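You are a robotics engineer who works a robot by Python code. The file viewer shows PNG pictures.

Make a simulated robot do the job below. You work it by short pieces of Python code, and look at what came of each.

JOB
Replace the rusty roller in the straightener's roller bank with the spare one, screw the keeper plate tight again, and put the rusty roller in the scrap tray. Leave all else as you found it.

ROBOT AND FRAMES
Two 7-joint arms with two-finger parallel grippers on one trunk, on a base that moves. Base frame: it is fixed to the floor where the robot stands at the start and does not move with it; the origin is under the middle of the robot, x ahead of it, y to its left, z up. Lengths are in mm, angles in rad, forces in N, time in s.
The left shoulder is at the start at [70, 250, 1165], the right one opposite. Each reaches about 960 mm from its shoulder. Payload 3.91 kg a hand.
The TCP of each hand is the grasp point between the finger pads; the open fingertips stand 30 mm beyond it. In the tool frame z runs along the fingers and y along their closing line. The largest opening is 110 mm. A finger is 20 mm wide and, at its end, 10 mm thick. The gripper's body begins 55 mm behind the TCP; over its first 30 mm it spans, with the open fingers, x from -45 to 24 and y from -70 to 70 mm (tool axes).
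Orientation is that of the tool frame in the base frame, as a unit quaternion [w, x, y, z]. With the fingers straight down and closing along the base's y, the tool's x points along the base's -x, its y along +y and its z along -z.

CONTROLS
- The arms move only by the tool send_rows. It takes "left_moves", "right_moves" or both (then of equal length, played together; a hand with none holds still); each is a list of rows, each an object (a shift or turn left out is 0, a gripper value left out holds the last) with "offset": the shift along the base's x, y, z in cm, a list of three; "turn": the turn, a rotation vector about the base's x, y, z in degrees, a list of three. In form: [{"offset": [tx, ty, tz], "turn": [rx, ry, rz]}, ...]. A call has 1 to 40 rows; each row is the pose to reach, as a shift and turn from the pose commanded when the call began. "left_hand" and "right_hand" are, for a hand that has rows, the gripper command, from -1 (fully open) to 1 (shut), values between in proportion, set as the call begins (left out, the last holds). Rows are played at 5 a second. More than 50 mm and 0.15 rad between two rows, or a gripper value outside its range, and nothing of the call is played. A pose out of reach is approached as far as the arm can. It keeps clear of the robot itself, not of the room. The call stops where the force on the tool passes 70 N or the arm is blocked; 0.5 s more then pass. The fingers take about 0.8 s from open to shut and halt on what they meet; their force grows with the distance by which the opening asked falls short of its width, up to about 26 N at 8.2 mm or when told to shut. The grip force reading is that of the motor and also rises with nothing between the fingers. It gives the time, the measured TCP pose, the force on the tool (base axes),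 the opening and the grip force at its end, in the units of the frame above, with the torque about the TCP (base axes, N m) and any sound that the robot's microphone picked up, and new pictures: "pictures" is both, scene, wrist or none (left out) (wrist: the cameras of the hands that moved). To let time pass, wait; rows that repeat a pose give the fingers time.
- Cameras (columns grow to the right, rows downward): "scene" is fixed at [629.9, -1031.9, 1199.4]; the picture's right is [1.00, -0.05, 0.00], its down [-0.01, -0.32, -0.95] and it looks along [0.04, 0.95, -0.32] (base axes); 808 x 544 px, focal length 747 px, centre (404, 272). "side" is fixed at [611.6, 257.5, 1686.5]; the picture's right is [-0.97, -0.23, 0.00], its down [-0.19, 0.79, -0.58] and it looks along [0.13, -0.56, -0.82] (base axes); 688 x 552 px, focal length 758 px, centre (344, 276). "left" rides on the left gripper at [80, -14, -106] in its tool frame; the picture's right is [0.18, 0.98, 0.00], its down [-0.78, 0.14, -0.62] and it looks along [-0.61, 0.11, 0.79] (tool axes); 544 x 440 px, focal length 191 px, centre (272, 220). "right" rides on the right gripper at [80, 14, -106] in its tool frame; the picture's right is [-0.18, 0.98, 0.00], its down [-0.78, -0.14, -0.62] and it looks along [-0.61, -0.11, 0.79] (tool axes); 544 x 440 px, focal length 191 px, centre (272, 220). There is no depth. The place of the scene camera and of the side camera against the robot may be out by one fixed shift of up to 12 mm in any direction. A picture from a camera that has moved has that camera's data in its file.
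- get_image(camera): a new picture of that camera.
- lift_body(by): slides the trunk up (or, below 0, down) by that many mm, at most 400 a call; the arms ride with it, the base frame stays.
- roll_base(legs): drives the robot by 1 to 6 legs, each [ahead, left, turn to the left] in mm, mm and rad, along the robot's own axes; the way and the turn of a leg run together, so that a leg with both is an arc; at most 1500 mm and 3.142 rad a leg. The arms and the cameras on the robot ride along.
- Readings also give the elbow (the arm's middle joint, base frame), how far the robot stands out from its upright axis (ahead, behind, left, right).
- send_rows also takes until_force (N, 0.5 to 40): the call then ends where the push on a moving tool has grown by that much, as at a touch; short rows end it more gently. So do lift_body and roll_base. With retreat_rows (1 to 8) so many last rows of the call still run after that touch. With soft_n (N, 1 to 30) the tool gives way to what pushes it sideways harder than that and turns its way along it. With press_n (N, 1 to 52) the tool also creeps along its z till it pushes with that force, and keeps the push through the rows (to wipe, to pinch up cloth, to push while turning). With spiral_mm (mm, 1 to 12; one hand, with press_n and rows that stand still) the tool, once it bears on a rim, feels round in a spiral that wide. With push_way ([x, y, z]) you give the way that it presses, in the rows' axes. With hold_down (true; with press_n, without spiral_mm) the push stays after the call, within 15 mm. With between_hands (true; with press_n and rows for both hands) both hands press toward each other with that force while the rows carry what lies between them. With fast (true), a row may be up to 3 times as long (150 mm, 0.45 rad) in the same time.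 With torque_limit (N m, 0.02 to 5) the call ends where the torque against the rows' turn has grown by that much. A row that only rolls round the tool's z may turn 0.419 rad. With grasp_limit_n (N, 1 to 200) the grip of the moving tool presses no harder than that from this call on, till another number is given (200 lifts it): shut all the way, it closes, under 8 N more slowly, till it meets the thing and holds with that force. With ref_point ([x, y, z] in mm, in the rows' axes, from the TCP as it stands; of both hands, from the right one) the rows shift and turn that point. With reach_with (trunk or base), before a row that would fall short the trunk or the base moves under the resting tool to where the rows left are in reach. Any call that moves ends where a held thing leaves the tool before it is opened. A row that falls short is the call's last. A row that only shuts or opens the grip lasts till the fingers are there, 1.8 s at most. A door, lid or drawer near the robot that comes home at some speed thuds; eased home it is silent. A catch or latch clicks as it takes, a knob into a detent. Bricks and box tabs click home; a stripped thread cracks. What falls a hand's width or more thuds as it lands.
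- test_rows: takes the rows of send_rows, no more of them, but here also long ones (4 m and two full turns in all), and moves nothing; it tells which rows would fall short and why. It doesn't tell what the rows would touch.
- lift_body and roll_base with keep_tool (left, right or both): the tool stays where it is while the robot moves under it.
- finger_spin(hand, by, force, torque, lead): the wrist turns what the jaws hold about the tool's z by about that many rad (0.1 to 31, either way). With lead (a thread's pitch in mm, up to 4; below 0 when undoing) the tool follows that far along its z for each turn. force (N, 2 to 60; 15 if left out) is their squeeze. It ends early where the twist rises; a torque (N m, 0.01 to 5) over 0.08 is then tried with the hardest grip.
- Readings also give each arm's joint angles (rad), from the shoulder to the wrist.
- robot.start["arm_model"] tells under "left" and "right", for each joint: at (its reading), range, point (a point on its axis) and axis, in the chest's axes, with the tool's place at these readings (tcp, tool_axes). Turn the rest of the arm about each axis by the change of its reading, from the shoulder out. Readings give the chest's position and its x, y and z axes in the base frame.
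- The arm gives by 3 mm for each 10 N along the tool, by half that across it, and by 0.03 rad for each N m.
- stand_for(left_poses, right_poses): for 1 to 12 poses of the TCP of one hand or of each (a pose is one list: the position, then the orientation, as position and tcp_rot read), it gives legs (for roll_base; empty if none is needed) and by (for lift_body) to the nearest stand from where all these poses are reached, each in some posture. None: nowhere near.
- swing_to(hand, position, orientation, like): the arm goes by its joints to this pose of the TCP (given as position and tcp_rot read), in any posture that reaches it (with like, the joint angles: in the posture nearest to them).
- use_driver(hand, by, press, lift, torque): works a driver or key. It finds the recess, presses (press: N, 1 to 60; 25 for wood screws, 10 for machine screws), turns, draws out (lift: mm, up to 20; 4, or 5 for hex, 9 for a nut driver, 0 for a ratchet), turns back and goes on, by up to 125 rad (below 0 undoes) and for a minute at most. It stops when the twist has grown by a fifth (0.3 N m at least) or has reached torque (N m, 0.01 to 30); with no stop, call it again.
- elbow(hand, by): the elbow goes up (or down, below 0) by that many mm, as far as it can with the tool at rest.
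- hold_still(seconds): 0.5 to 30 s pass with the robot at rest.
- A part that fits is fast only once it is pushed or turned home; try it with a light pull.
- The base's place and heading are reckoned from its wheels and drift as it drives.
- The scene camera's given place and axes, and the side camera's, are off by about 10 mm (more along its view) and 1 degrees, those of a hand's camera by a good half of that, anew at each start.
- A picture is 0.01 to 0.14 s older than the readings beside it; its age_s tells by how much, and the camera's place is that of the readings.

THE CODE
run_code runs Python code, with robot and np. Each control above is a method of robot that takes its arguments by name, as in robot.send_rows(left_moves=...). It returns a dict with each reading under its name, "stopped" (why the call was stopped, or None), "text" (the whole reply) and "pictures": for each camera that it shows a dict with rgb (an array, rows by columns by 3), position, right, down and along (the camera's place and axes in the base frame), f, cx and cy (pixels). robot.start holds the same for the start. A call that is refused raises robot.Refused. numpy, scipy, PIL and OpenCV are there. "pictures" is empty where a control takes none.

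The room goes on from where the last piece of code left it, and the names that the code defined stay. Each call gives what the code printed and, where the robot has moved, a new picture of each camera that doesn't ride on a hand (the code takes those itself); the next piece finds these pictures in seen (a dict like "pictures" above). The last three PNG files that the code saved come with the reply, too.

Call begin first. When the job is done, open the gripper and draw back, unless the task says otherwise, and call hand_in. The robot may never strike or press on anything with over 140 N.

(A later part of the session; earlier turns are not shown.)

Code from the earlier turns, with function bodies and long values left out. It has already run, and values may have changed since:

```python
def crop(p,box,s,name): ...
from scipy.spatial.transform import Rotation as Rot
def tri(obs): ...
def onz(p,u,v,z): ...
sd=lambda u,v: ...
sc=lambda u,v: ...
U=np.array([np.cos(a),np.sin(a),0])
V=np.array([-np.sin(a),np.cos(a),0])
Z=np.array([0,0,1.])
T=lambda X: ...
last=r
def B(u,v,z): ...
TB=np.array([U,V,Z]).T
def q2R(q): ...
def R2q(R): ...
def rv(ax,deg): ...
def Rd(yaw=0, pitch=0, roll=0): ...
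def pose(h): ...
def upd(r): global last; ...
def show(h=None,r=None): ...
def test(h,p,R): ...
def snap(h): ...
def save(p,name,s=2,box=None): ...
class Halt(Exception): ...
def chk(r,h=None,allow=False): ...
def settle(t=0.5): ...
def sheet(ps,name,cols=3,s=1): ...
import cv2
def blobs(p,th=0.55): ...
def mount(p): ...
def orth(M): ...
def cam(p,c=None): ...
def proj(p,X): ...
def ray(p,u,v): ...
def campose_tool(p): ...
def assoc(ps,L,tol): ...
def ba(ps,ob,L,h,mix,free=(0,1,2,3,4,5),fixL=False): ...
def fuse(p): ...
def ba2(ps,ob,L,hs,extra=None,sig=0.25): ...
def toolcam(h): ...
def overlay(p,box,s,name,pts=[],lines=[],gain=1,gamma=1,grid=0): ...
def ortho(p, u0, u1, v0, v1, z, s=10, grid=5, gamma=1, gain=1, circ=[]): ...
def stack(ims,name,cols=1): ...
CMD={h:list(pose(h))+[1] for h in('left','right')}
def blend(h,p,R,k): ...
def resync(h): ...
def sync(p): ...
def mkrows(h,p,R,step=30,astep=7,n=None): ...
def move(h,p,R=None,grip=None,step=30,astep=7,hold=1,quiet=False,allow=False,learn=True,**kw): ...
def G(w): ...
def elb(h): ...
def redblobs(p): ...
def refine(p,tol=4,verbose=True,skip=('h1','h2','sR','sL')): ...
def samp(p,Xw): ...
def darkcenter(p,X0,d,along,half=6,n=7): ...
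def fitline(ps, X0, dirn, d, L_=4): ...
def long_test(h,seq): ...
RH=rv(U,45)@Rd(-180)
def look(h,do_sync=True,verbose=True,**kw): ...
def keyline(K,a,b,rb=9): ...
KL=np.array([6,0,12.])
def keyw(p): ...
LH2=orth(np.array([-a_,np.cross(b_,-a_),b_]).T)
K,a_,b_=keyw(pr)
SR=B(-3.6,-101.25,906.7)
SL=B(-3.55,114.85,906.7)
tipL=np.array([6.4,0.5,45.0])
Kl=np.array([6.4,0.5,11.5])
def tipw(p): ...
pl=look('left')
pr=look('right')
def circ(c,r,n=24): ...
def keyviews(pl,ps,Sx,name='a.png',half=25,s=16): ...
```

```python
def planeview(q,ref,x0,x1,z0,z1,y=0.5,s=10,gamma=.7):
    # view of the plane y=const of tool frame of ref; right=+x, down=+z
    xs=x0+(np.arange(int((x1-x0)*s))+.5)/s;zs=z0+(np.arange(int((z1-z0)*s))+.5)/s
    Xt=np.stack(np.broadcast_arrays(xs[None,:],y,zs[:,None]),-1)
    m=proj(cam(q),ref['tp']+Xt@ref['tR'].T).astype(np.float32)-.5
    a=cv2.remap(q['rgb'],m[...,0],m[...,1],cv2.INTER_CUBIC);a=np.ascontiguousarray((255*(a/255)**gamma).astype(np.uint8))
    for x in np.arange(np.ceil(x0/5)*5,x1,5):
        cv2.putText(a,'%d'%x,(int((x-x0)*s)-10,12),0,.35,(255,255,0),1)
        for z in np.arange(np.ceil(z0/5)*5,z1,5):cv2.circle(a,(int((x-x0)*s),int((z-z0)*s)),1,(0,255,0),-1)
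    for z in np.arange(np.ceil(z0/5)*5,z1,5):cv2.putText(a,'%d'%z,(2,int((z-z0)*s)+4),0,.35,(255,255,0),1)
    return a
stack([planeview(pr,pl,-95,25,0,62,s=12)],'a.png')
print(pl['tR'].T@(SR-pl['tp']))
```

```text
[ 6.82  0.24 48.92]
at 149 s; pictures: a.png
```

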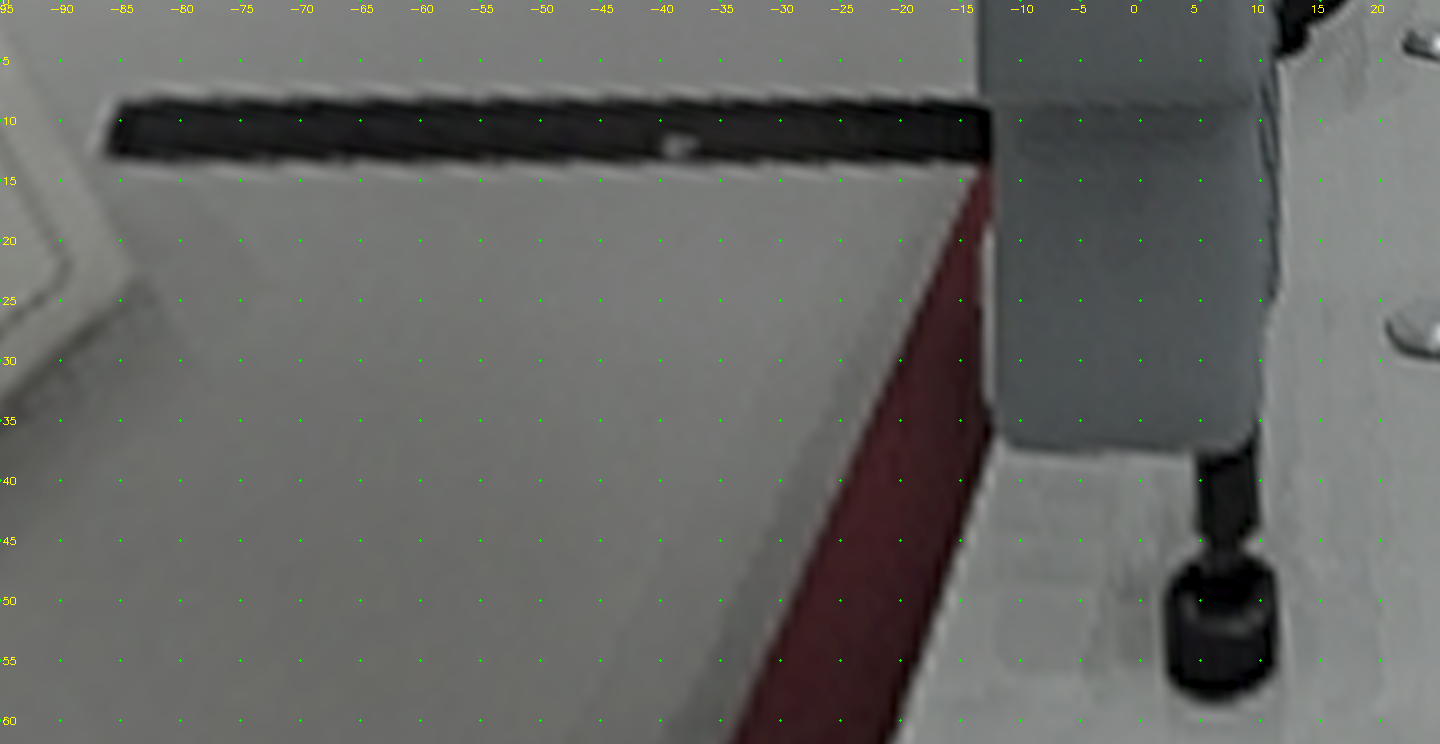

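```python
tipL=np.array([7.35,0.5,44.6]);Kl=np.array([7.35,0.5,11.0])
move('right',B(40,-330,1000),Rd(0),quiet=True)
def align(h,target,R,tip,n=3,tol=0.3,**kw):
    for i in range(n):
        move(h,target-R@tip,R,quiet=True,learn=False,step=10,**kw)
        p=look(h,verbose=False);e=p['tp']+p['tR']@tip-target
        print(' align',TB.T@e,'rot',TB.T@Rot.from_matrix(p['tR']@R.T).as_rotvec(degrees=True),p['nl'])
        if np.linalg.norm(e[:2])<tol:break
    return p
def FT(h,tip=None):
    F=np.array(last[h+'_ft_force']);M=np.array(last[h+'_moment'])
    if tip is not None: M=M-np.cross(CMD[h][1]@tip/1000,F)
    return TB.T@F,TB.T@M
pl=align('left',SR+Z*3,Rd(-25),tipL)
print(last['text'])
for dz in (1,0,-1,-2,-3):
    move('left',SR+Z*dz-Rd(-25)@tipL,Rd(-25),quiet=True,learn=False,hold=3)
    F,M=FT('left',tipL);print(dz,F,M)
    if F[2]>3.5:break
pl=look('left',do_sync=False);print(TB.T@(tipw(pl)-SR));keyviews(pl,[pl],SR)
```

```text
align [-0.41  0.98 -0.12] rot [0.04 0.04 0.27] 7
 align [-0.14 -0.28  1.01] rot [0.07 0.08 0.28] 7
 align [ 0.2  -0.09 -0.61] rot [ 0.08  0.15 -0.23] 7
time_s: 154.4
left_position: [733.9, -177.9, 954.1]
left_tcp_rot: [-0.002, 0.392, 0.92, 0.0]
left_ft_force: [-1.2, -0.3, 0.0]
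left_mean force: [-0.15, -0.2, 0.25]
left_moment: [0.0, 0.01, 0.0]
left_gripper_width: 4.2
left_grasp_force: 26.1
left_joint angles: [1.314, 0.318, -1.651, 1.471, 1.337, -1.391, 0.745]
left_elbow: [704.1, 187.4, 1220.3]
right_position: [691.1, -403.3, 998.2]
right_tcp_rot: [0.001, 0.183, 0.983, 0.001]
right_ft_force: [0.3, 0.5, 0.6]
right_mean force: [-0.04, -0.13, 0.16]
right_moment: [-0.01, -0.01, 0.03]
right_gripper_width: 0.0
right_grasp_force: 20.5
right_joint angles: [1.244, 0.637, -1.408, 1.538, -1.836, 1.52, -2.257]
right_elbow: [353.0, -565.0, 1212.9]
trunk travel left (down, up): [-753.0, 187.0]
robot x, y, heading: [164.5, 14.1, -0.37]
stands out: [696.0, 290.0, 427.0, 552.0]
chest position: [168.1, 10.3, 1316.8]
chest axes: [[0.9335, -0.3585, -0.0046], [0.3585, 0.9335, 0.0006], [0.0041, -0.0022, 1.0]]
stops so far: 1
1 [-0.27 -0.42 -0.5 ] [ 0.03 -0.01 -0.03]
0 [-0.32 -0.01 -0.2 ] [-0.01 -0.02 -0.07]
-1 [ 0.08  0.35 -0.3 ] [0.02 0.01 0.  ]
-2 [0.37 2.39 2.  ] [-0.07  0.02  0.01]
-3 [-0.15  1.23  4.4 ] [-0.01 -0.01  0.01]
refined ['kb1', 'kb2', 'kb3', 'sb2', 'sb3', 'sb4', 'r1'] [ 0.08  0.41 -0.16] max 0.09 tcp [   3.01 -104.83  949.78]
[ 0.09  0.13 -1.5 ]
at 159 s; pictures: scene, side, a.png
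```

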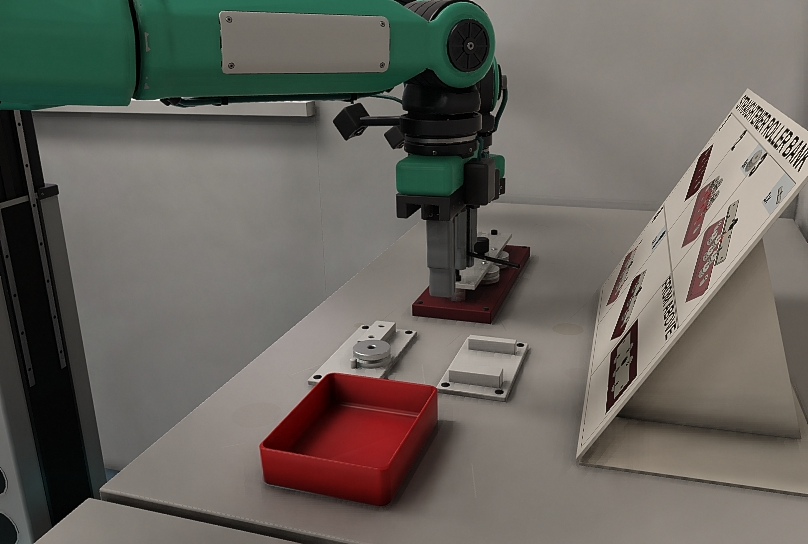

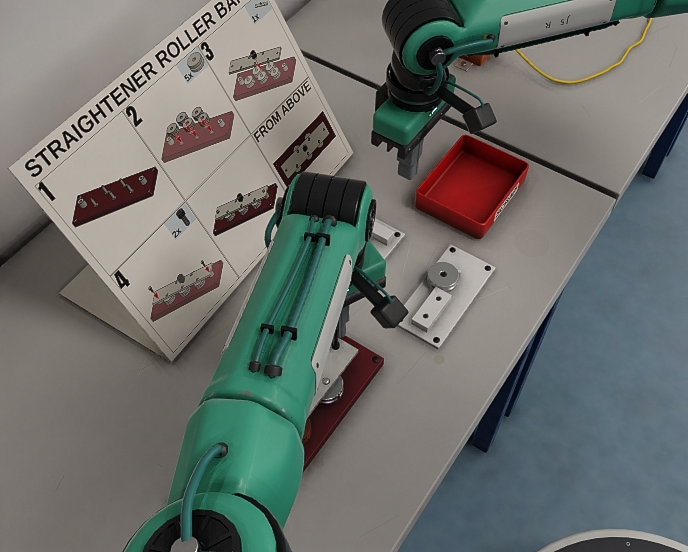

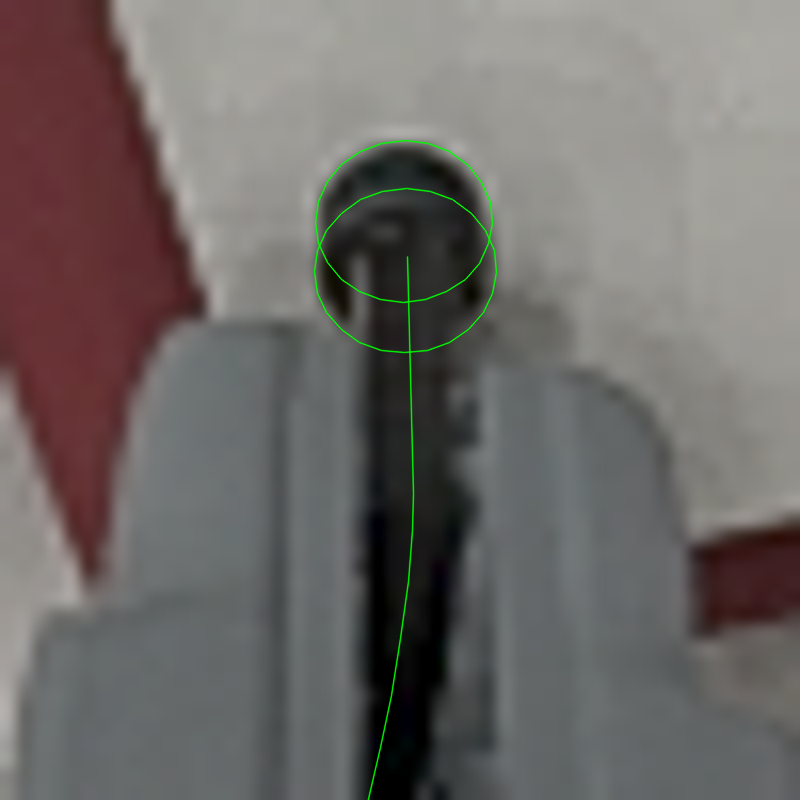

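```python
def FT(h,tip=None):
    F=np.array(last.get(h+'_mean force',last[h+'_ft_force']));M=np.array(last[h+'_moment'])
    if tip is not None: M=M-np.cross(CMD[h][1]@tip/1000,F)
    return TB.T@F,TB.T@M
def yawof(R):
    x=TB.T@R[:,0];return np.rad2deg(np.arctan2(-x[1],-x[0]))
def kstep(S_,dz,yaw,dxy=(0,0),hold=3,**kw):
    R=Rd(yaw);move('left',S_+Z*dz+U*dxy[0]+V*dxy[1]-R@tipL,R,quiet=True,learn=False,hold=hold,astep=3,**kw)
    F,M=FT('left',tipL);p,Rm=pose('left')
    print('dz %.1f yaw %.0f'%(dz,yaw),'F',F,'M',M,'tip',TB.T@(p+Rm@tipL-S_),'yaw %.1f'%yawof(Rm),'w',last['left_gripper_width'],[l for l in last['text'].split('\n') if 'sound' in l or 'heard' in l])
    return F,M
for yaw in range(-20,45,5):
    F,M=kstep(SR,-3.3,yaw)
    if F[2]<2 or abs(M[2])>0.12:break
yawk=yaw
```

```text
dz -3.3 yaw -20 F [1.12 1.07 4.87] M [-0.02  0.04  0.  ] tip [-0.36  0.24 -1.  ] yaw -20.2 w 4.2 []
dz -3.3 yaw -15 F [-2.75  2.34  4.87] M [-0.02  0.02 -0.  ] tip [ 0.63  0.19 -0.47] yaw -15.4 w 4.2 []
dz -3.3 yaw -10 F [-3.77  2.96  4.56] M [-0.04 -0.01  0.04] tip [ 0.63  0.12 -0.46] yaw -10.3 w 4.2 []
dz -3.3 yaw -5 F [-2.57  0.95  4.4 ] M [-0.02  0.03 -0.01] tip [-0.01  1.42 -0.78] yaw -5.1 w 4.2 []
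dz -3.3 yaw 0 F [-1.74  0.88  2.46] M [-0.05 -0.01  0.01] tip [-0.12  0.72 -2.13] yaw -0.1 w 4.2 []
dz -3.3 yaw 5 F [-2.09 -0.49  1.73] M [ 0.01 -0.01  0.02] tip [ 0.87  0.7  -2.26] yaw 5.0 w 4.2 []
at 166 s; pictures: scene, side
```

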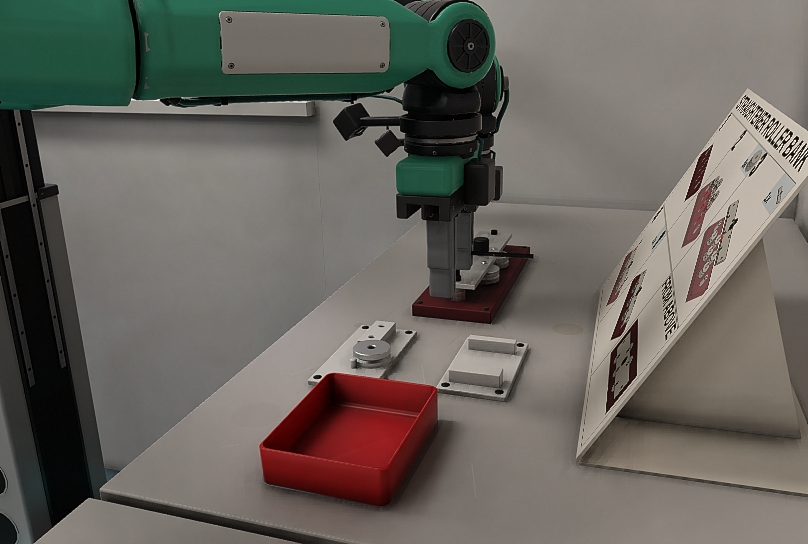

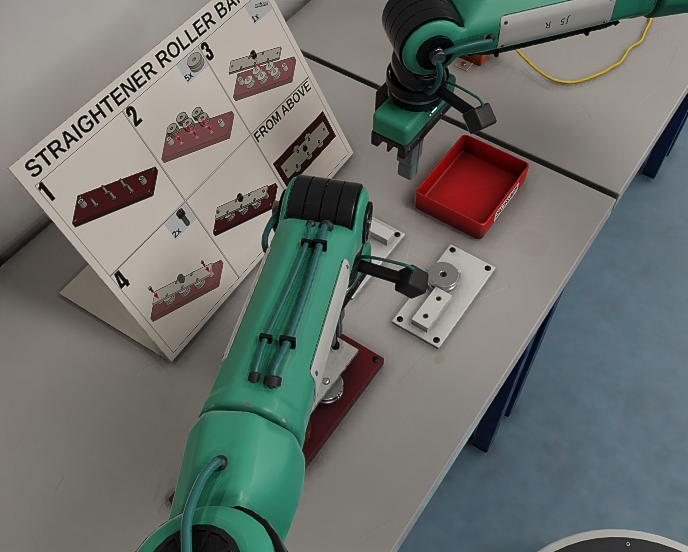

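```python
dxy=np.array([-0.3,0.])
for dz in (-4.5,-5.5,-6.5,-7.5):
    F,M=kstep(SR,dz,5,dxy);dxy+=F[:2]*0.1
    if F[2]>7:break
for yaw in range(8,30,3):
    F,M=kstep(SR,dz,yaw,dxy);dxy+=F[:2]*0.07
    if abs(M[2])>0.6 or last['left_gripper_width']>6:break
pl=look('left',do_sync=False);print(TB.T@(tipw(pl)-SR));keyviews(pl,[pl],SR)
```

```text
dz -4.5 yaw 5 F [-0.4   0.15  0.38] M [ 0.02 -0.    0.01] tip [-0.58  1.08 -2.89] yaw 5.0 w 4.2 []
dz -5.5 yaw 5 F [0.44 0.11 1.86] M [-0. -0.  0.] tip [-0.68  1.04 -3.19] yaw 5.0 w 4.2 []
dz -6.5 yaw 5 F [0.63 0.03 4.64] M [ 0.02  0.03 -0.03] tip [-0.68  1.04 -3.19] yaw 5.0 w 4.2 []
dz -7.5 yaw 5 F [0.19 0.39 6.39] M [ 0.01  0.03 -0.01] tip [-0.68  1.04 -3.19] yaw 5.0 w 4.2 []
dz -7.5 yaw 8 F [0.38 1.27 9.23] M [-0.01  0.01  0.01] tip [-0.83  0.87 -3.17] yaw 7.8 w 4.2 []
dz -7.5 yaw 11 F [-1.21 -0.86  5.84] M [ 0.02 -0.02 -0.03] tip [-0.41  0.81 -5.1 ] yaw 10.9 w 4.2 []
dz -7.5 yaw 14 F [-1.77 -0.89  5.95] M [-0.02 -0.03  0.01] tip [-0.39  0.76 -5.11] yaw 13.8 w 4.2 []
dz -7.5 yaw 17 F [-0.87 -0.78  5.91] M [0.01 0.   0.01] tip [ 0.13  0.64 -4.7 ] yaw 17.0 w 4.2 []
dz -7.5 yaw 20 F [-0.13  1.37  6.51] M [ 0.03 -0.03 -0.02] tip [-0.04  0.71 -4.68] yaw 19.7 w 4.2 []
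dz -7.5 yaw 23 F [-0.27  0.84  6.45] M [-0.01  0.03 -0.  ] tip [ 0.14  1.19 -5.03] yaw 23.1 w 4.2 []
dz -7.5 yaw 26 F [ 0.26 -0.29  5.27] M [-0.04  0.    0.01] tip [ 0.    1.28 -5.01] yaw 25.8 w 4.2 []
dz -7.5 yaw 29 F [-0.17 -0.27  5.77] M [ 0.02 -0.   -0.03] tip [-0.12  0.51 -3.61] yaw 28.8 w 4.2 []
refined ['kb2', 'kb3', 'sb3', 'r1', 'r2'] [ 0.32 -0.07  0.27] max 0.08 tcp [  3.   -98.04 947.54]
[-0.06  0.25 -3.77]
at 178 s; pictures: scene, side, a.png
```

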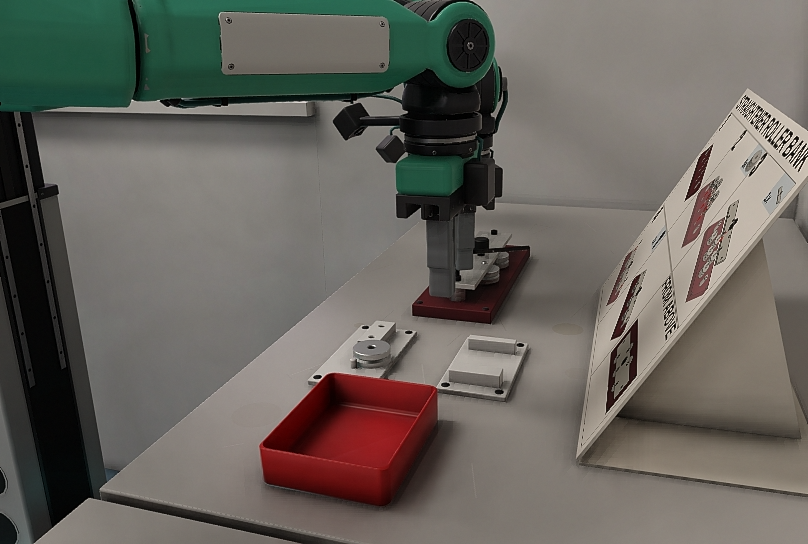

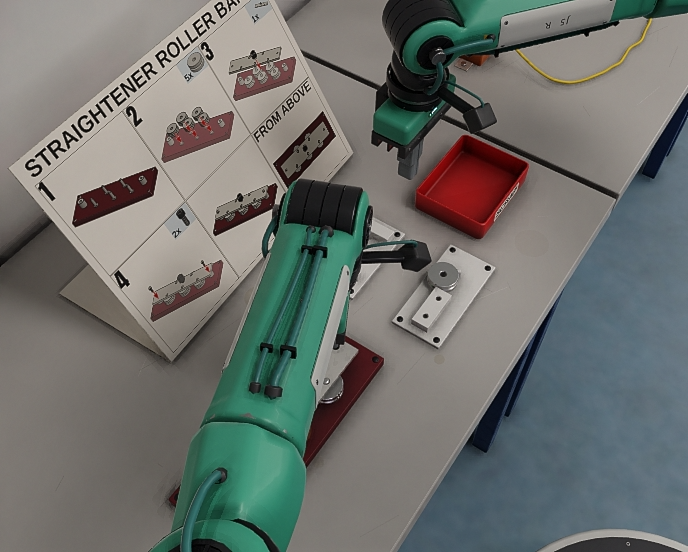

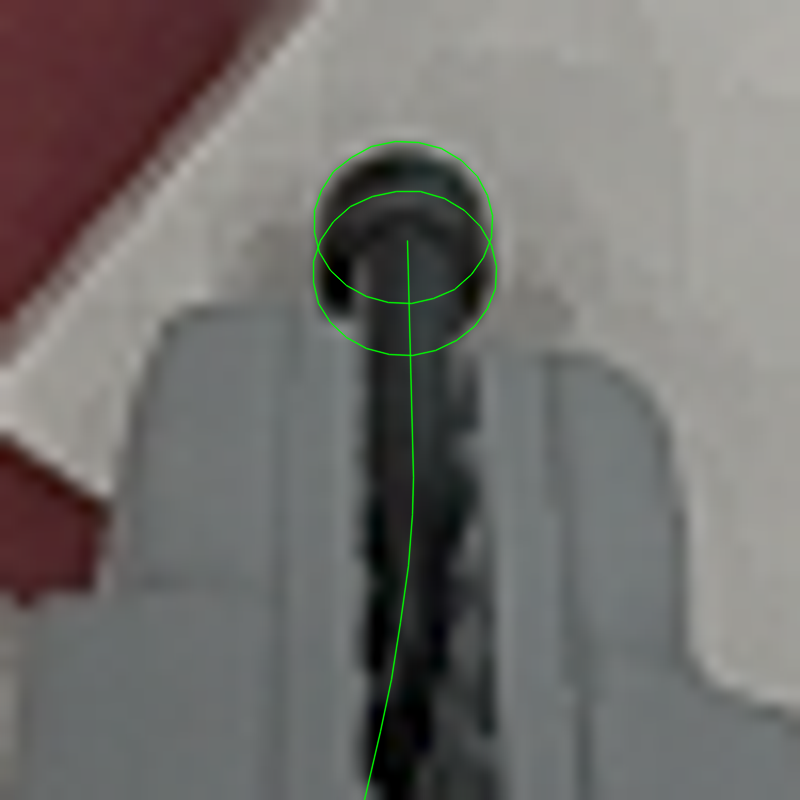

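```python
for yaw in range(33,80,4):
    F,M=kstep(SR,-8,yaw,dxy);dxy+=F[:2]*0.07
    if abs(M[2])>0.5 or last['left_gripper_width']>6:break
pl=look('left',do_sync=False);print(TB.T@(tipw(pl)-SR));keyviews(pl,[pl],SR);print(last['text'][-300:])
```

```text
dz -8.0 yaw 33 F [-1.73 -0.28  8.43] M [-0.04 -0.   -0.03] tip [-0.05  0.31 -3.59] yaw 32.8 w 4.2 []
dz -8.0 yaw 37 F [-1.75 -0.18  8.4 ] M [-0.02  0.05  0.01] tip [ 0.16  0.55 -3.91] yaw 36.7 w 4.2 []
dz -8.0 yaw 41 F [0.02 0.37 8.42] M [0.01 0.   0.04] tip [ 0.2   0.53 -3.9 ] yaw 40.8 w 4.2 []
dz -8.0 yaw 45 F [-0.37 -0.27  8.29] M [0.01 0.01 0.01] tip [-0.16  0.27 -3.72] yaw 44.8 w 4.2 []
dz -8.0 yaw 49 F [-0.34 -0.01  8.14] M [0.   0.02 0.02] tip [-0.23  0.41 -3.7 ] yaw 48.8 w 4.2 []
dz -8.0 yaw 53 F [-2.31 -1.19  8.24] M [-0.   -0.02 -0.  ] tip [ 0.38  0.58 -3.58] yaw 52.6 w 4.2 []
dz -8.0 yaw 57 F [-1.06  0.14  8.71] M [ 0.03 -0.02 -0.01] tip [ 0.4   0.42 -3.6 ] yaw 56.9 w 4.2 []
dz -8.0 yaw 61 F [-0.63 -0.03  8.11] M [-0.01 -0.   -0.03] tip [-0.18 -0.41 -4.42] yaw 60.9 w 4.2 []
dz -8.0 yaw 65 F [-0.07 -0.56  8.45] M [ 0.02 -0.   -0.03] tip [-0.07 -0.48 -4.43] yaw 64.8 w 4.2 []
dz -8.0 yaw 69 F [ 1.88 -0.3   7.93] M [0.03 0.01 0.01] tip [ 1.22 -0.09 -3.9 ] yaw 69.0 w 4.2 []
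dz -8.0 yaw 73 F [-0.36 -0.13  8.14] M [ 0.02  0.02 -0.01] tip [ 1.31 -0.12 -3.91] yaw 72.7 w 4.2 []
dz -8.0 yaw 77 F [-0.55 -0.71  7.94] M [ 0.01 -0.01 -0.04] tip [-0.29 -0.13 -5.09] yaw 76.8 w 4.2 []
refined ['kb2', 'kb3', 'sb2', 'sb3', 'r1', 'r2'] [-0.    0.54  0.7 ] max 0.1 tcp [ -1.77 -94.   947.62]
[-0.26  0.08 -3.66]
ow: [354.6, -565.7, 1215.9]
trunk travel left (down, up): [-753.0, 187.0]
robot x, y, heading: [164.5, 14.1, -0.37]
stands out: [696.0, 290.0, 437.0, 551.0]
chest position: [167.8, 11.7, 1319.0]
chest axes: [[0.9335, -0.3585, -0.0037], [0.3585, 0.9335, 0.0007], [0.0032, -0.002, 1.0]]
stops so far: 1
at 192 s; pictures: scene, side, a.png
```

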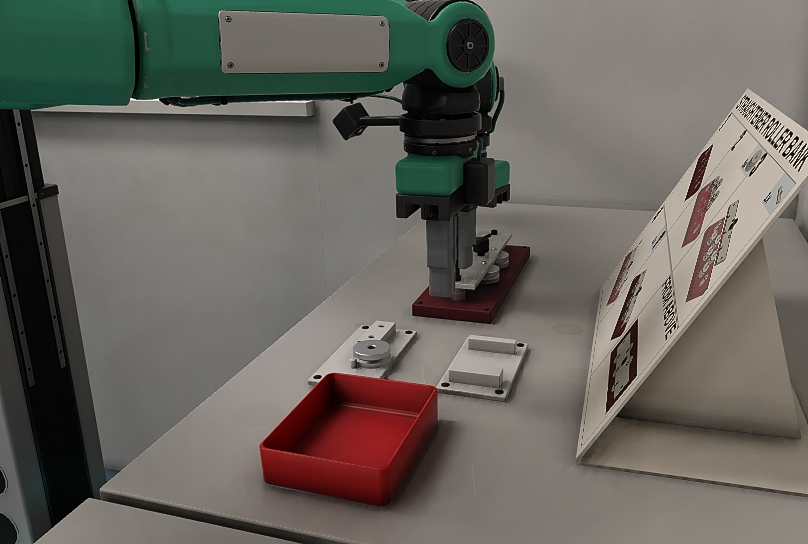

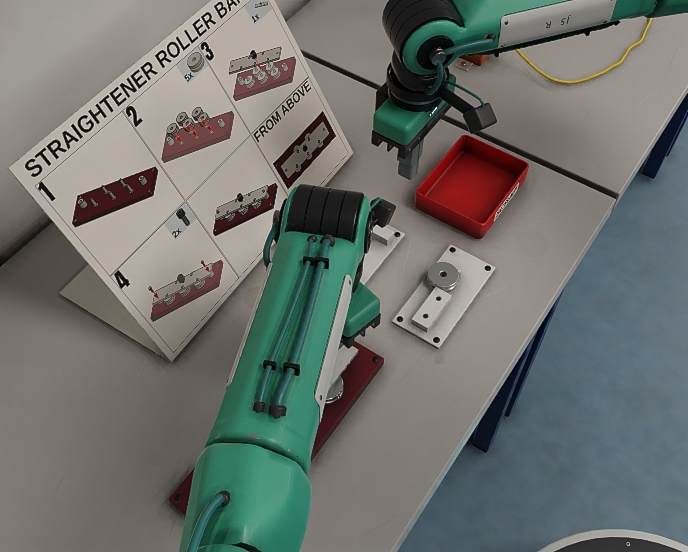

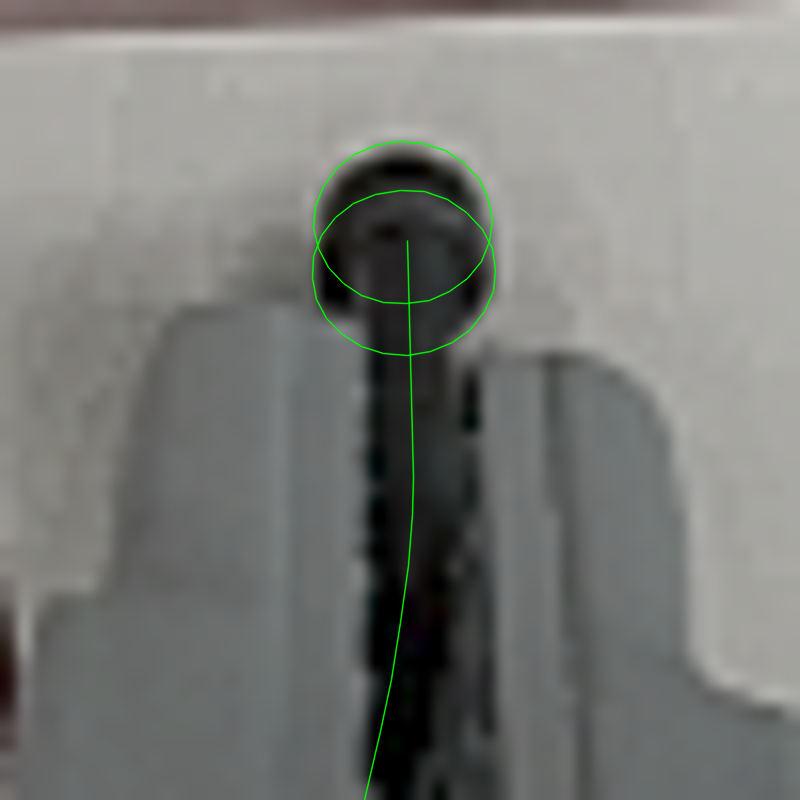

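```python
for yaw in [60,45,30,20,15,10,6,3,0,-3,-6,-9,-12,-16,-20,-25,-30]:
    F,M=kstep(SR,-8,yaw,dxy);dxy+=F[:2]*0.07
    if abs(M[2])>0.3 or last['left_gripper_width']>5:break
```

```text
dz -8.0 yaw 60 F [-0.06  0.67  8.51] M [ 0.02  0.   -0.01] tip [-1.23  0.98 -3.49] yaw 60.0 w 4.2 []
dz -8.0 yaw 45 F [0.1  0.67 8.48] M [-0.04 -0.03 -0.05] tip [-1.1   0.54 -3.43] yaw 45.1 w 4.2 []
dz -8.0 yaw 30 F [0.11 0.65 8.52] M [-0.01 -0.02  0.03] tip [ 0.71 -0.18 -3.41] yaw 30.1 w 4.2 []
dz -8.0 yaw 20 F [0.06 0.78 8.44] M [-0.02  0.04  0.03] tip [-0.68  0.65 -4.41] yaw 20.1 w 4.2 []
dz -8.0 yaw 15 F [0.01 1.33 8.7 ] M [-0.02  0.01  0.02] tip [-0.66 -0.29 -3.91] yaw 15.0 w 4.2 []
dz -8.0 yaw 10 F [0.41 0.49 8.93] M [-0.01 -0.    0.02] tip [-0.74 -0.27 -3.9 ] yaw 10.2 w 4.2 []
dz -8.0 yaw 6 F [0.32 0.76 8.66] M [-0.03 -0.02 -0.  ] tip [-0.85 -0.41 -3.  ] yaw 6.1 w 4.2 []
dz -8.0 yaw 3 F [-0.06  0.23  6.34] M [0.01 0.   0.  ] tip [-0.71 -0.42 -3.  ] yaw 3.3 w 4.2 []
dz -8.0 yaw 0 F [0.5  0.26 5.93] M [0.01 0.04 0.  ] tip [-0.14  1.3  -4.45] yaw -0.1 w 4.2 []
dz -8.0 yaw -3 F [-0.68  0.22  8.15] M [-0.02  0.01 -0.01] tip [-0.33  1.25 -4.5 ] yaw -3.0 w 4.2 []
dz -8.0 yaw -6 F [-0.72 -0.07  6.21] M [ 0.   -0.01  0.03] tip [-0.66  0.06 -3.61] yaw -5.9 w 4.2 []
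dz -8.0 yaw -9 F [-0.47 -0.49  8.87] M [ 0.01 -0.06 -0.05] tip [-0.61  0.3  -3.61] yaw -8.9 w 4.2 []
dz -8.0 yaw -12 F [-0.4  -0.42  6.26] M [ 0.01 -0.02  0.01] tip [-0.61  0.28 -3.61] yaw -12.1 w 4.2 []
dz -8.0 yaw -16 F [1.77 0.03 6.41] M [-0.01  0.01  0.02] tip [ 0.37  0.59 -4.63] yaw -16.2 w 4.2 []
dz -8.0 yaw -20 F [2.13 0.46 6.49] M [-0.08  0.01  0.06] tip [ 0.42  0.51 -4.55] yaw -20.2 w 4.2 []
dz -8.0 yaw -25 F [-0.21 -0.31  6.9 ] M [-0.01 -0.05  0.01] tip [-0.57  0.39 -3.7 ] yaw -25.1 w 4.2 []
dz -8.0 yaw -30 F [1.93 0.76 6.42] M [-0.01  0.    0.06] tip [-0.45  0.26 -5.21] yaw -29.8 w 4.2 []
at 213 s; pictures: scene, side
```

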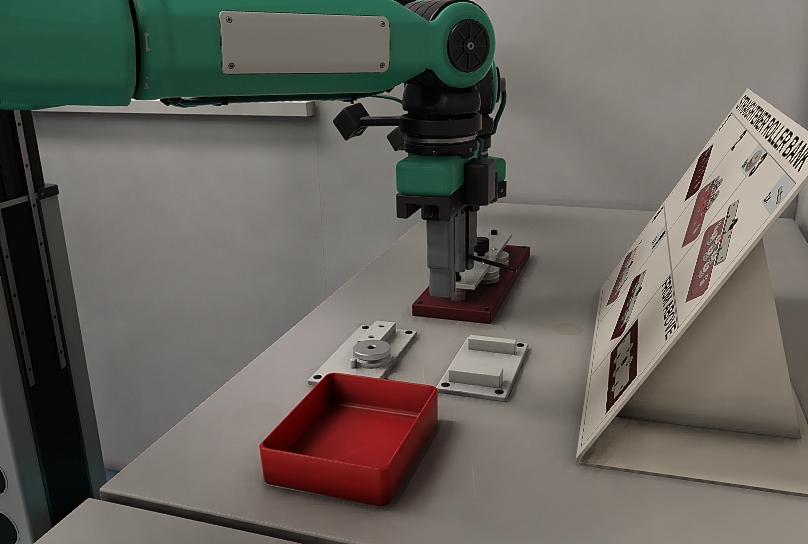

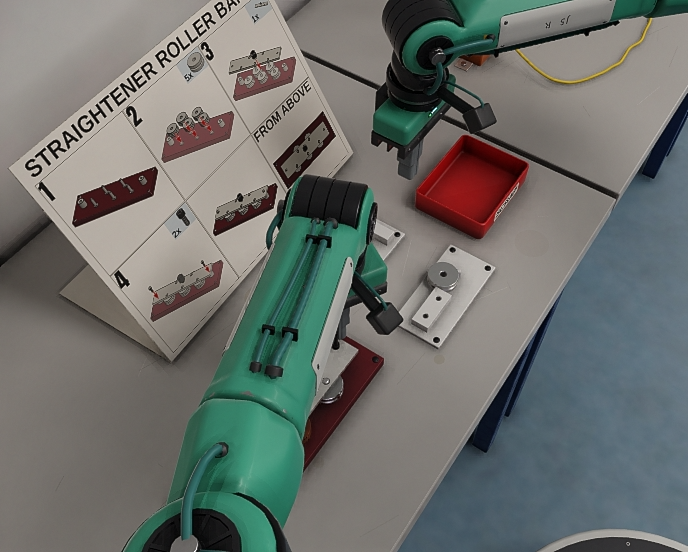

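```python
for yaw in range(-35,-105,-5):
    F,M=kstep(SR,-8,yaw,dxy);dxy+=F[:2]*0.07
    if abs(M[2])>0.3 or last['left_gripper_width']>5:break
pl=look('left',do_sync=False);print(TB.T@(tipw(pl)-SR));keyviews(pl,[pl],SR);show('left')
```

```text
dz -8.0 yaw -35 F [0.19 0.23 8.25] M [-0.03 -0.02  0.06] tip [-0.3   0.23 -5.21] yaw -34.9 w 4.2 []
dz -8.0 yaw -40 F [1.42 0.37 8.4 ] M [-0.05  0.01  0.04] tip [ 0.66  0.61 -3.5 ] yaw -39.9 w 4.2 []
dz -8.0 yaw -45 F [1.58 0.38 6.26] M [-0.04  0.    0.02] tip [ 1.08  0.29 -4.51] yaw -44.6 w 4.2 []
dz -8.0 yaw -50 F [1.93 0.13 6.15] M [-0.03  0.03  0.08] tip [ 1.15  0.28 -4.52] yaw -50.0 w 4.2 []
dz -8.0 yaw -55 F [1.24 0.2  6.12] M [-0.06  0.01  0.05] tip [ 0.45  0.41 -4.43] yaw -55.0 w 4.2 []
dz -8.0 yaw -60 F [1.57 0.72 6.16] M [-0.09  0.06  0.11] tip [ 0.53  0.43 -4.41] yaw -59.9 w 4.2 []
dz -8.0 yaw -65 F [1.4  1.09 8.4 ] M [-0.08  0.03  0.15] tip [ 0.77  1.01 -3.99] yaw -64.7 w 4.3 []
dz -8.0 yaw -70 F [-0.   -0.6   8.62] M [-0.07 -0.03  0.13] tip [ 0.67  0.74 -4.02] yaw -69.8 w 4.3 []
dz -8.0 yaw -75 F [ 0.35 -1.07  8.26] M [-0.02  0.05  0.11] tip [ 0.91  0.03 -4.83] yaw -75.2 w 4.3 []
dz -8.0 yaw -80 F [ 0.31 -1.39  8.5 ] M [ 0.03 -0.04  0.16] tip [ 0.92 -0.05 -4.84] yaw -79.6 w 4.3 []
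dz -8.0 yaw -85 F [ 0.06 -1.05  7.62] M [0.03 0.08 0.18] tip [ 0.05  1.22 -3.64] yaw -84.5 w 4.3 []
dz -8.0 yaw -90 F [ 1.33 -1.06  8.18] M [-0.04  0.07  0.18] tip [ 1.39  0.91 -3.23] yaw -89.8 w 4.3 []
dz -8.0 yaw -95 F [ 1.83 -0.99  8.24] M [-0.03  0.11  0.22] tip [ 1.5   0.77 -3.26] yaw -94.5 w 4.3 []
dz -8.0 yaw -100 F [ 1.46 -1.11  7.85] M [-0.02  0.16  0.21] tip [ 0.61 -0.03 -4.44] yaw -99.7 w 4.3 []
refined ['kb2', 'sb2', 'r1', 'r2'] [-0.43  0.04  0.14] max 0.09 tcp [  -5.27 -108.34  947.08]
[ 0.16 -0.18 -4.25]
left T [  -4.74 -108.19  946.9 ] z [ 0.   -0.01 -1.  ] x [ 0.17  0.99 -0.  ] F [ 0.52 -1.62  8.3 ] M [0.03 0.01 0.17] w 4.3 g 26.3 q [ 1.36  0.31 -1.74  1.49  1.38 -1.32 -0.52]
['stops so far: 1']
at 229 s; pictures: scene, side, a.png
```

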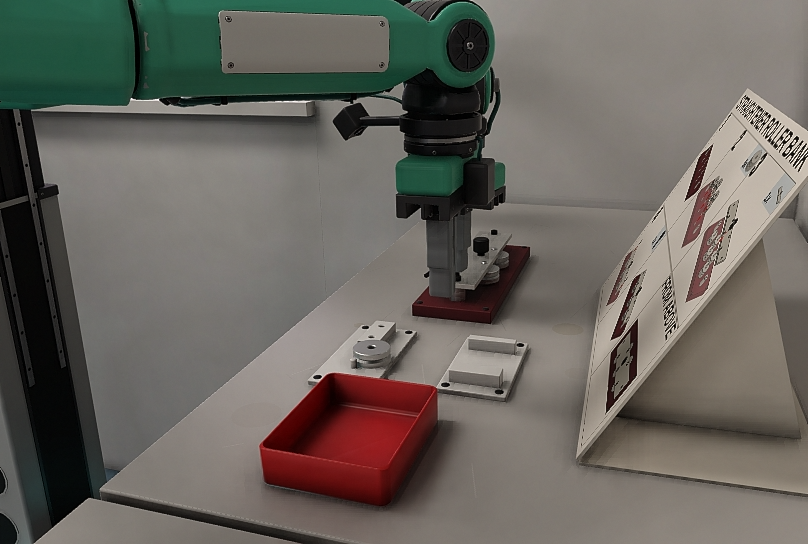

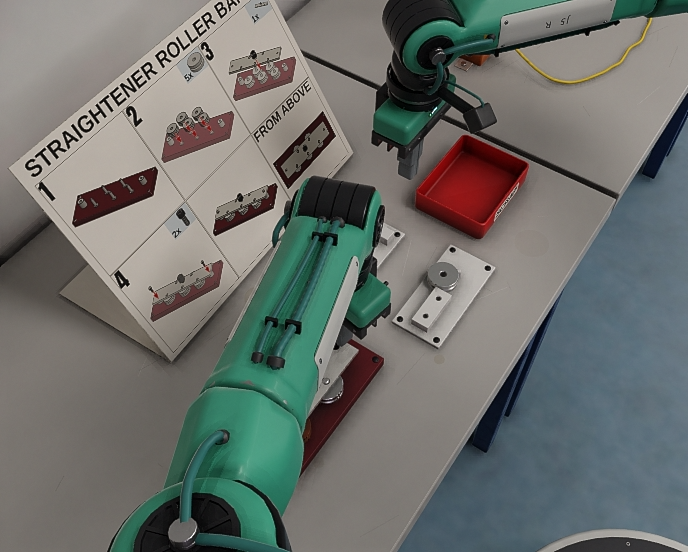

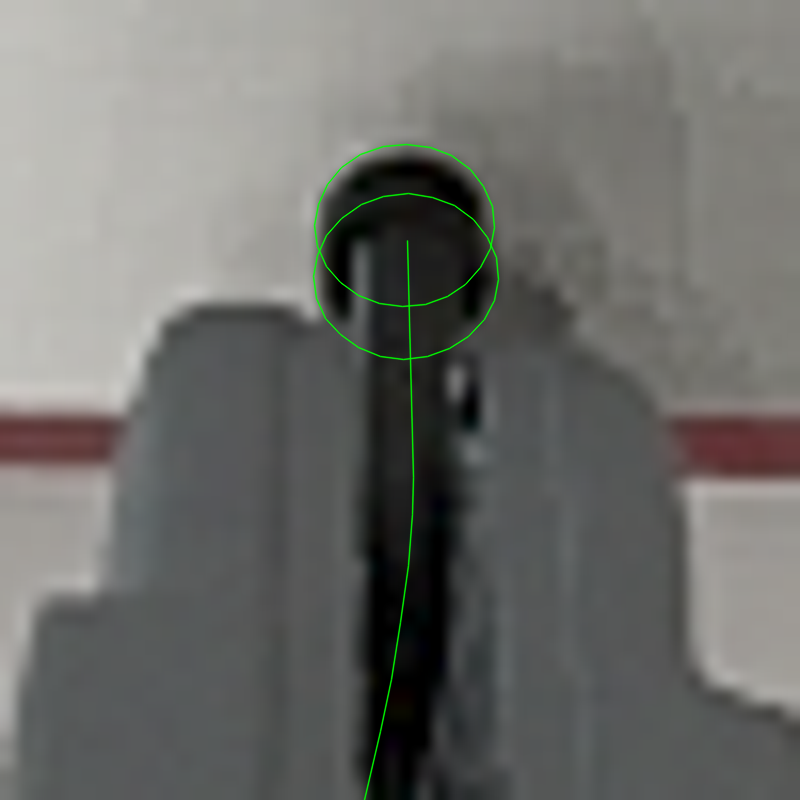

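```python
for yaw in list(range(-96,-70,4))+list(range(-65,10,10)):
    F,M=kstep(SR,-8,yaw,dxy);dxy+=F[:2]*0.07
    if abs(M[2])>0.45 or last['left_gripper_width']>5.5:break
```

```text
dz -8.0 yaw -96 F [ 0.12 -0.25  5.6 ] M [-0.    0.03 -0.03] tip [ 0.71 -0.06 -4.51] yaw -96.2 w 4.2 []
dz -8.0 yaw -92 F [-0.38  0.3   6.09] M [ 0.01 -0.01  0.01] tip [ 0.97  1.45 -5.17] yaw -92.0 w 4.2 []
dz -8.0 yaw -88 F [ 0.17 -1.3   6.05] M [-0.01 -0.03 -0.03] tip [ 0.38  0.03 -4.39] yaw -88.2 w 4.2 []
dz -8.0 yaw -84 F [-1.7   0.27  6.18] M [-0.03 -0.02 -0.  ] tip [ 0.27 -0.17 -4.41] yaw -84.3 w 4.2 []
dz -8.0 yaw -80 F [-1.3   3.14  8.61] M [-0.1  -0.07 -0.17] tip [ 0.51  1.03 -4.11] yaw -80.6 w 4.3 []
dz -8.0 yaw -76 F [-0.62  1.26  6.68] M [-0.12 -0.05 -0.13] tip [ 0.47  1.16 -4.09] yaw -76.4 w 4.3 []
dz -8.0 yaw -72 F [0.07 1.05 6.75] M [-0.07 -0.07 -0.15] tip [ 2.9   1.05 -4.3 ] yaw -72.2 w 4.3 []
dz -8.0 yaw -65 F [0.11 1.09 6.55] M [-0.05 -0.05 -0.14] tip [ 1.86  0.33 -3.81] yaw -65.4 w 4.3 []
dz -8.0 yaw -55 F [-1.87  0.87  8.14] M [-0.04 -0.13 -0.12] tip [ 0.74  0.91 -5.12] yaw -55.2 w 4.3 []
dz -8.0 yaw -45 F [-0.73  0.05  8.39] M [ 0.01 -0.05 -0.12] tip [ 0.86  0.83 -4.62] yaw -45.3 w 4.3 []
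dz -8.0 yaw -35 F [-0.51  0.75  5.8 ] M [-0.02 -0.04 -0.02] tip [ 2.65  0.29 -4.82] yaw -35.3 w 4.3 []
dz -8.0 yaw -25 F [0.17 1.   6.  ] M [ 0.02 -0.01 -0.04] tip [ 0.47  0.53 -4.91] yaw -25.2 w 4.3 []
dz -8.0 yaw -15 F [-1.37 -1.47  8.1 ] M [-0.01 -0.05 -0.06] tip [ 1.56 -0.49 -4.82] yaw -15.4 w 4.2 []
dz -8.0 yaw -5 F [ 0.55 -0.89  5.86] M [ 0.01 -0.02  0.02] tip [ 0.12  1.84 -4.82] yaw -5.2 w 4.2 []
dz -8.0 yaw 5 F [0.03 0.58 6.18] M [-0.03  0.01 -0.06] tip [ 0.16  1.25 -4.74] yaw 4.9 w 4.2 []
at 249 s; pictures: scene, side
```

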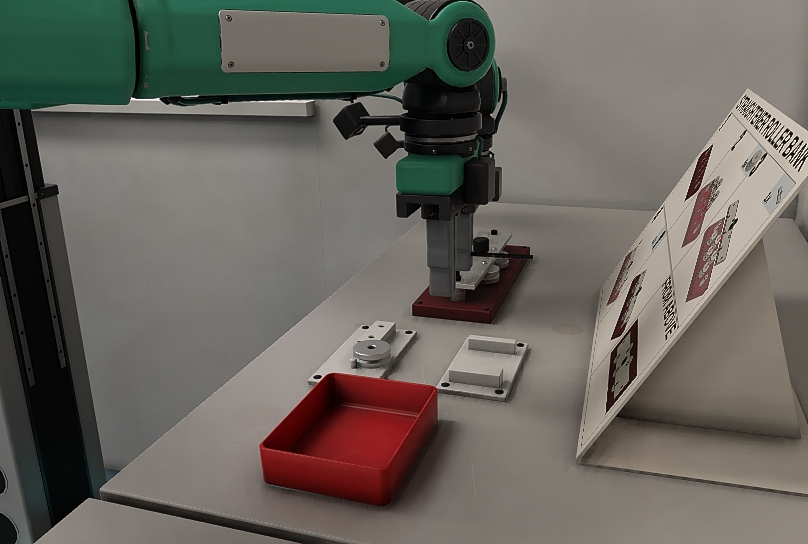

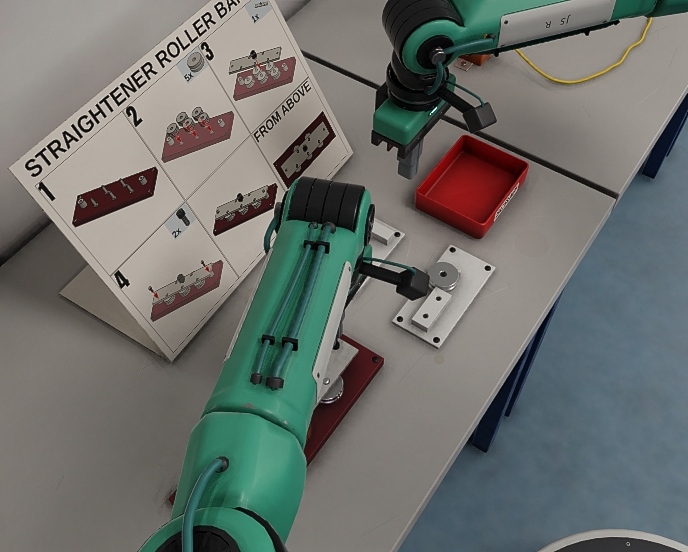

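```python
kstep(SR,-7,45,dxy,hold=1);kstep(SR,-7,95,dxy,hold=1);kstep(SR,-6,88,dxy)
kstep(SR,0,88,dxy);kstep(SR,20,88,dxy,hold=1)
move('left',SR+Z*50-Rd(0)@tipL,Rd(0),quiet=True)
move('left',SL-V*60+Z*50-Rd(0)@tipL,Rd(0),quiet=True);print(elb('left'))
move('left',SL+Z*20-Rd(0)@tipL,Rd(0),quiet=True,step=15);print(elb('left'))
pl=align('left',SL+Z*3,Rd(0),tipL);print(elb('left'))
keyviews(pl,[pl],SL);save(pl,'b.png')
```

```text
dz -7.0 yaw 45 F [-0.05  0.41  3.9 ] M [ 0.02  0.01 -0.02] tip [-0.25  0.05 -4.02] yaw 44.8 w 4.2 []
dz -7.0 yaw 95 F [-0.68 -1.87  6.3 ] M [ 0.02  0.04 -0.  ] tip [-0.5   0.19 -4.22] yaw 94.7 w 4.2 []
dz -6.0 yaw 88 F [-1.15 -2.4   3.31] M [-0.02 -0.03  0.01] tip [ 0.88  0.09 -2.93] yaw 87.9 w 4.2 []
dz 0.0 yaw 88 F [-0.12 -0.33  0.26] M [ 0.01  0.   -0.02] tip [0.51 1.92 1.26] yaw 88.0 w 4.2 []
dz 20.0 yaw 88 F [-0.73 -0.06  0.6 ] M [-0.01 -0.03  0.04] tip [-0.65  0.27 20.86] yaw 88.0 w 4.2 []
[-213.65  355.12 1247.3 ]
[-242.38  383.08 1236.5 ]
 align [0.31 0.15 0.4 ] rot [ 0.17 -0.3  -0.03] 1
 align [0.2  0.14 0.51] rot [ 0.17 -0.3  -0.03] 1
[-244.16  386.04 1233.  ]
at 268 s; pictures: scene, side, a.png, b.png
```

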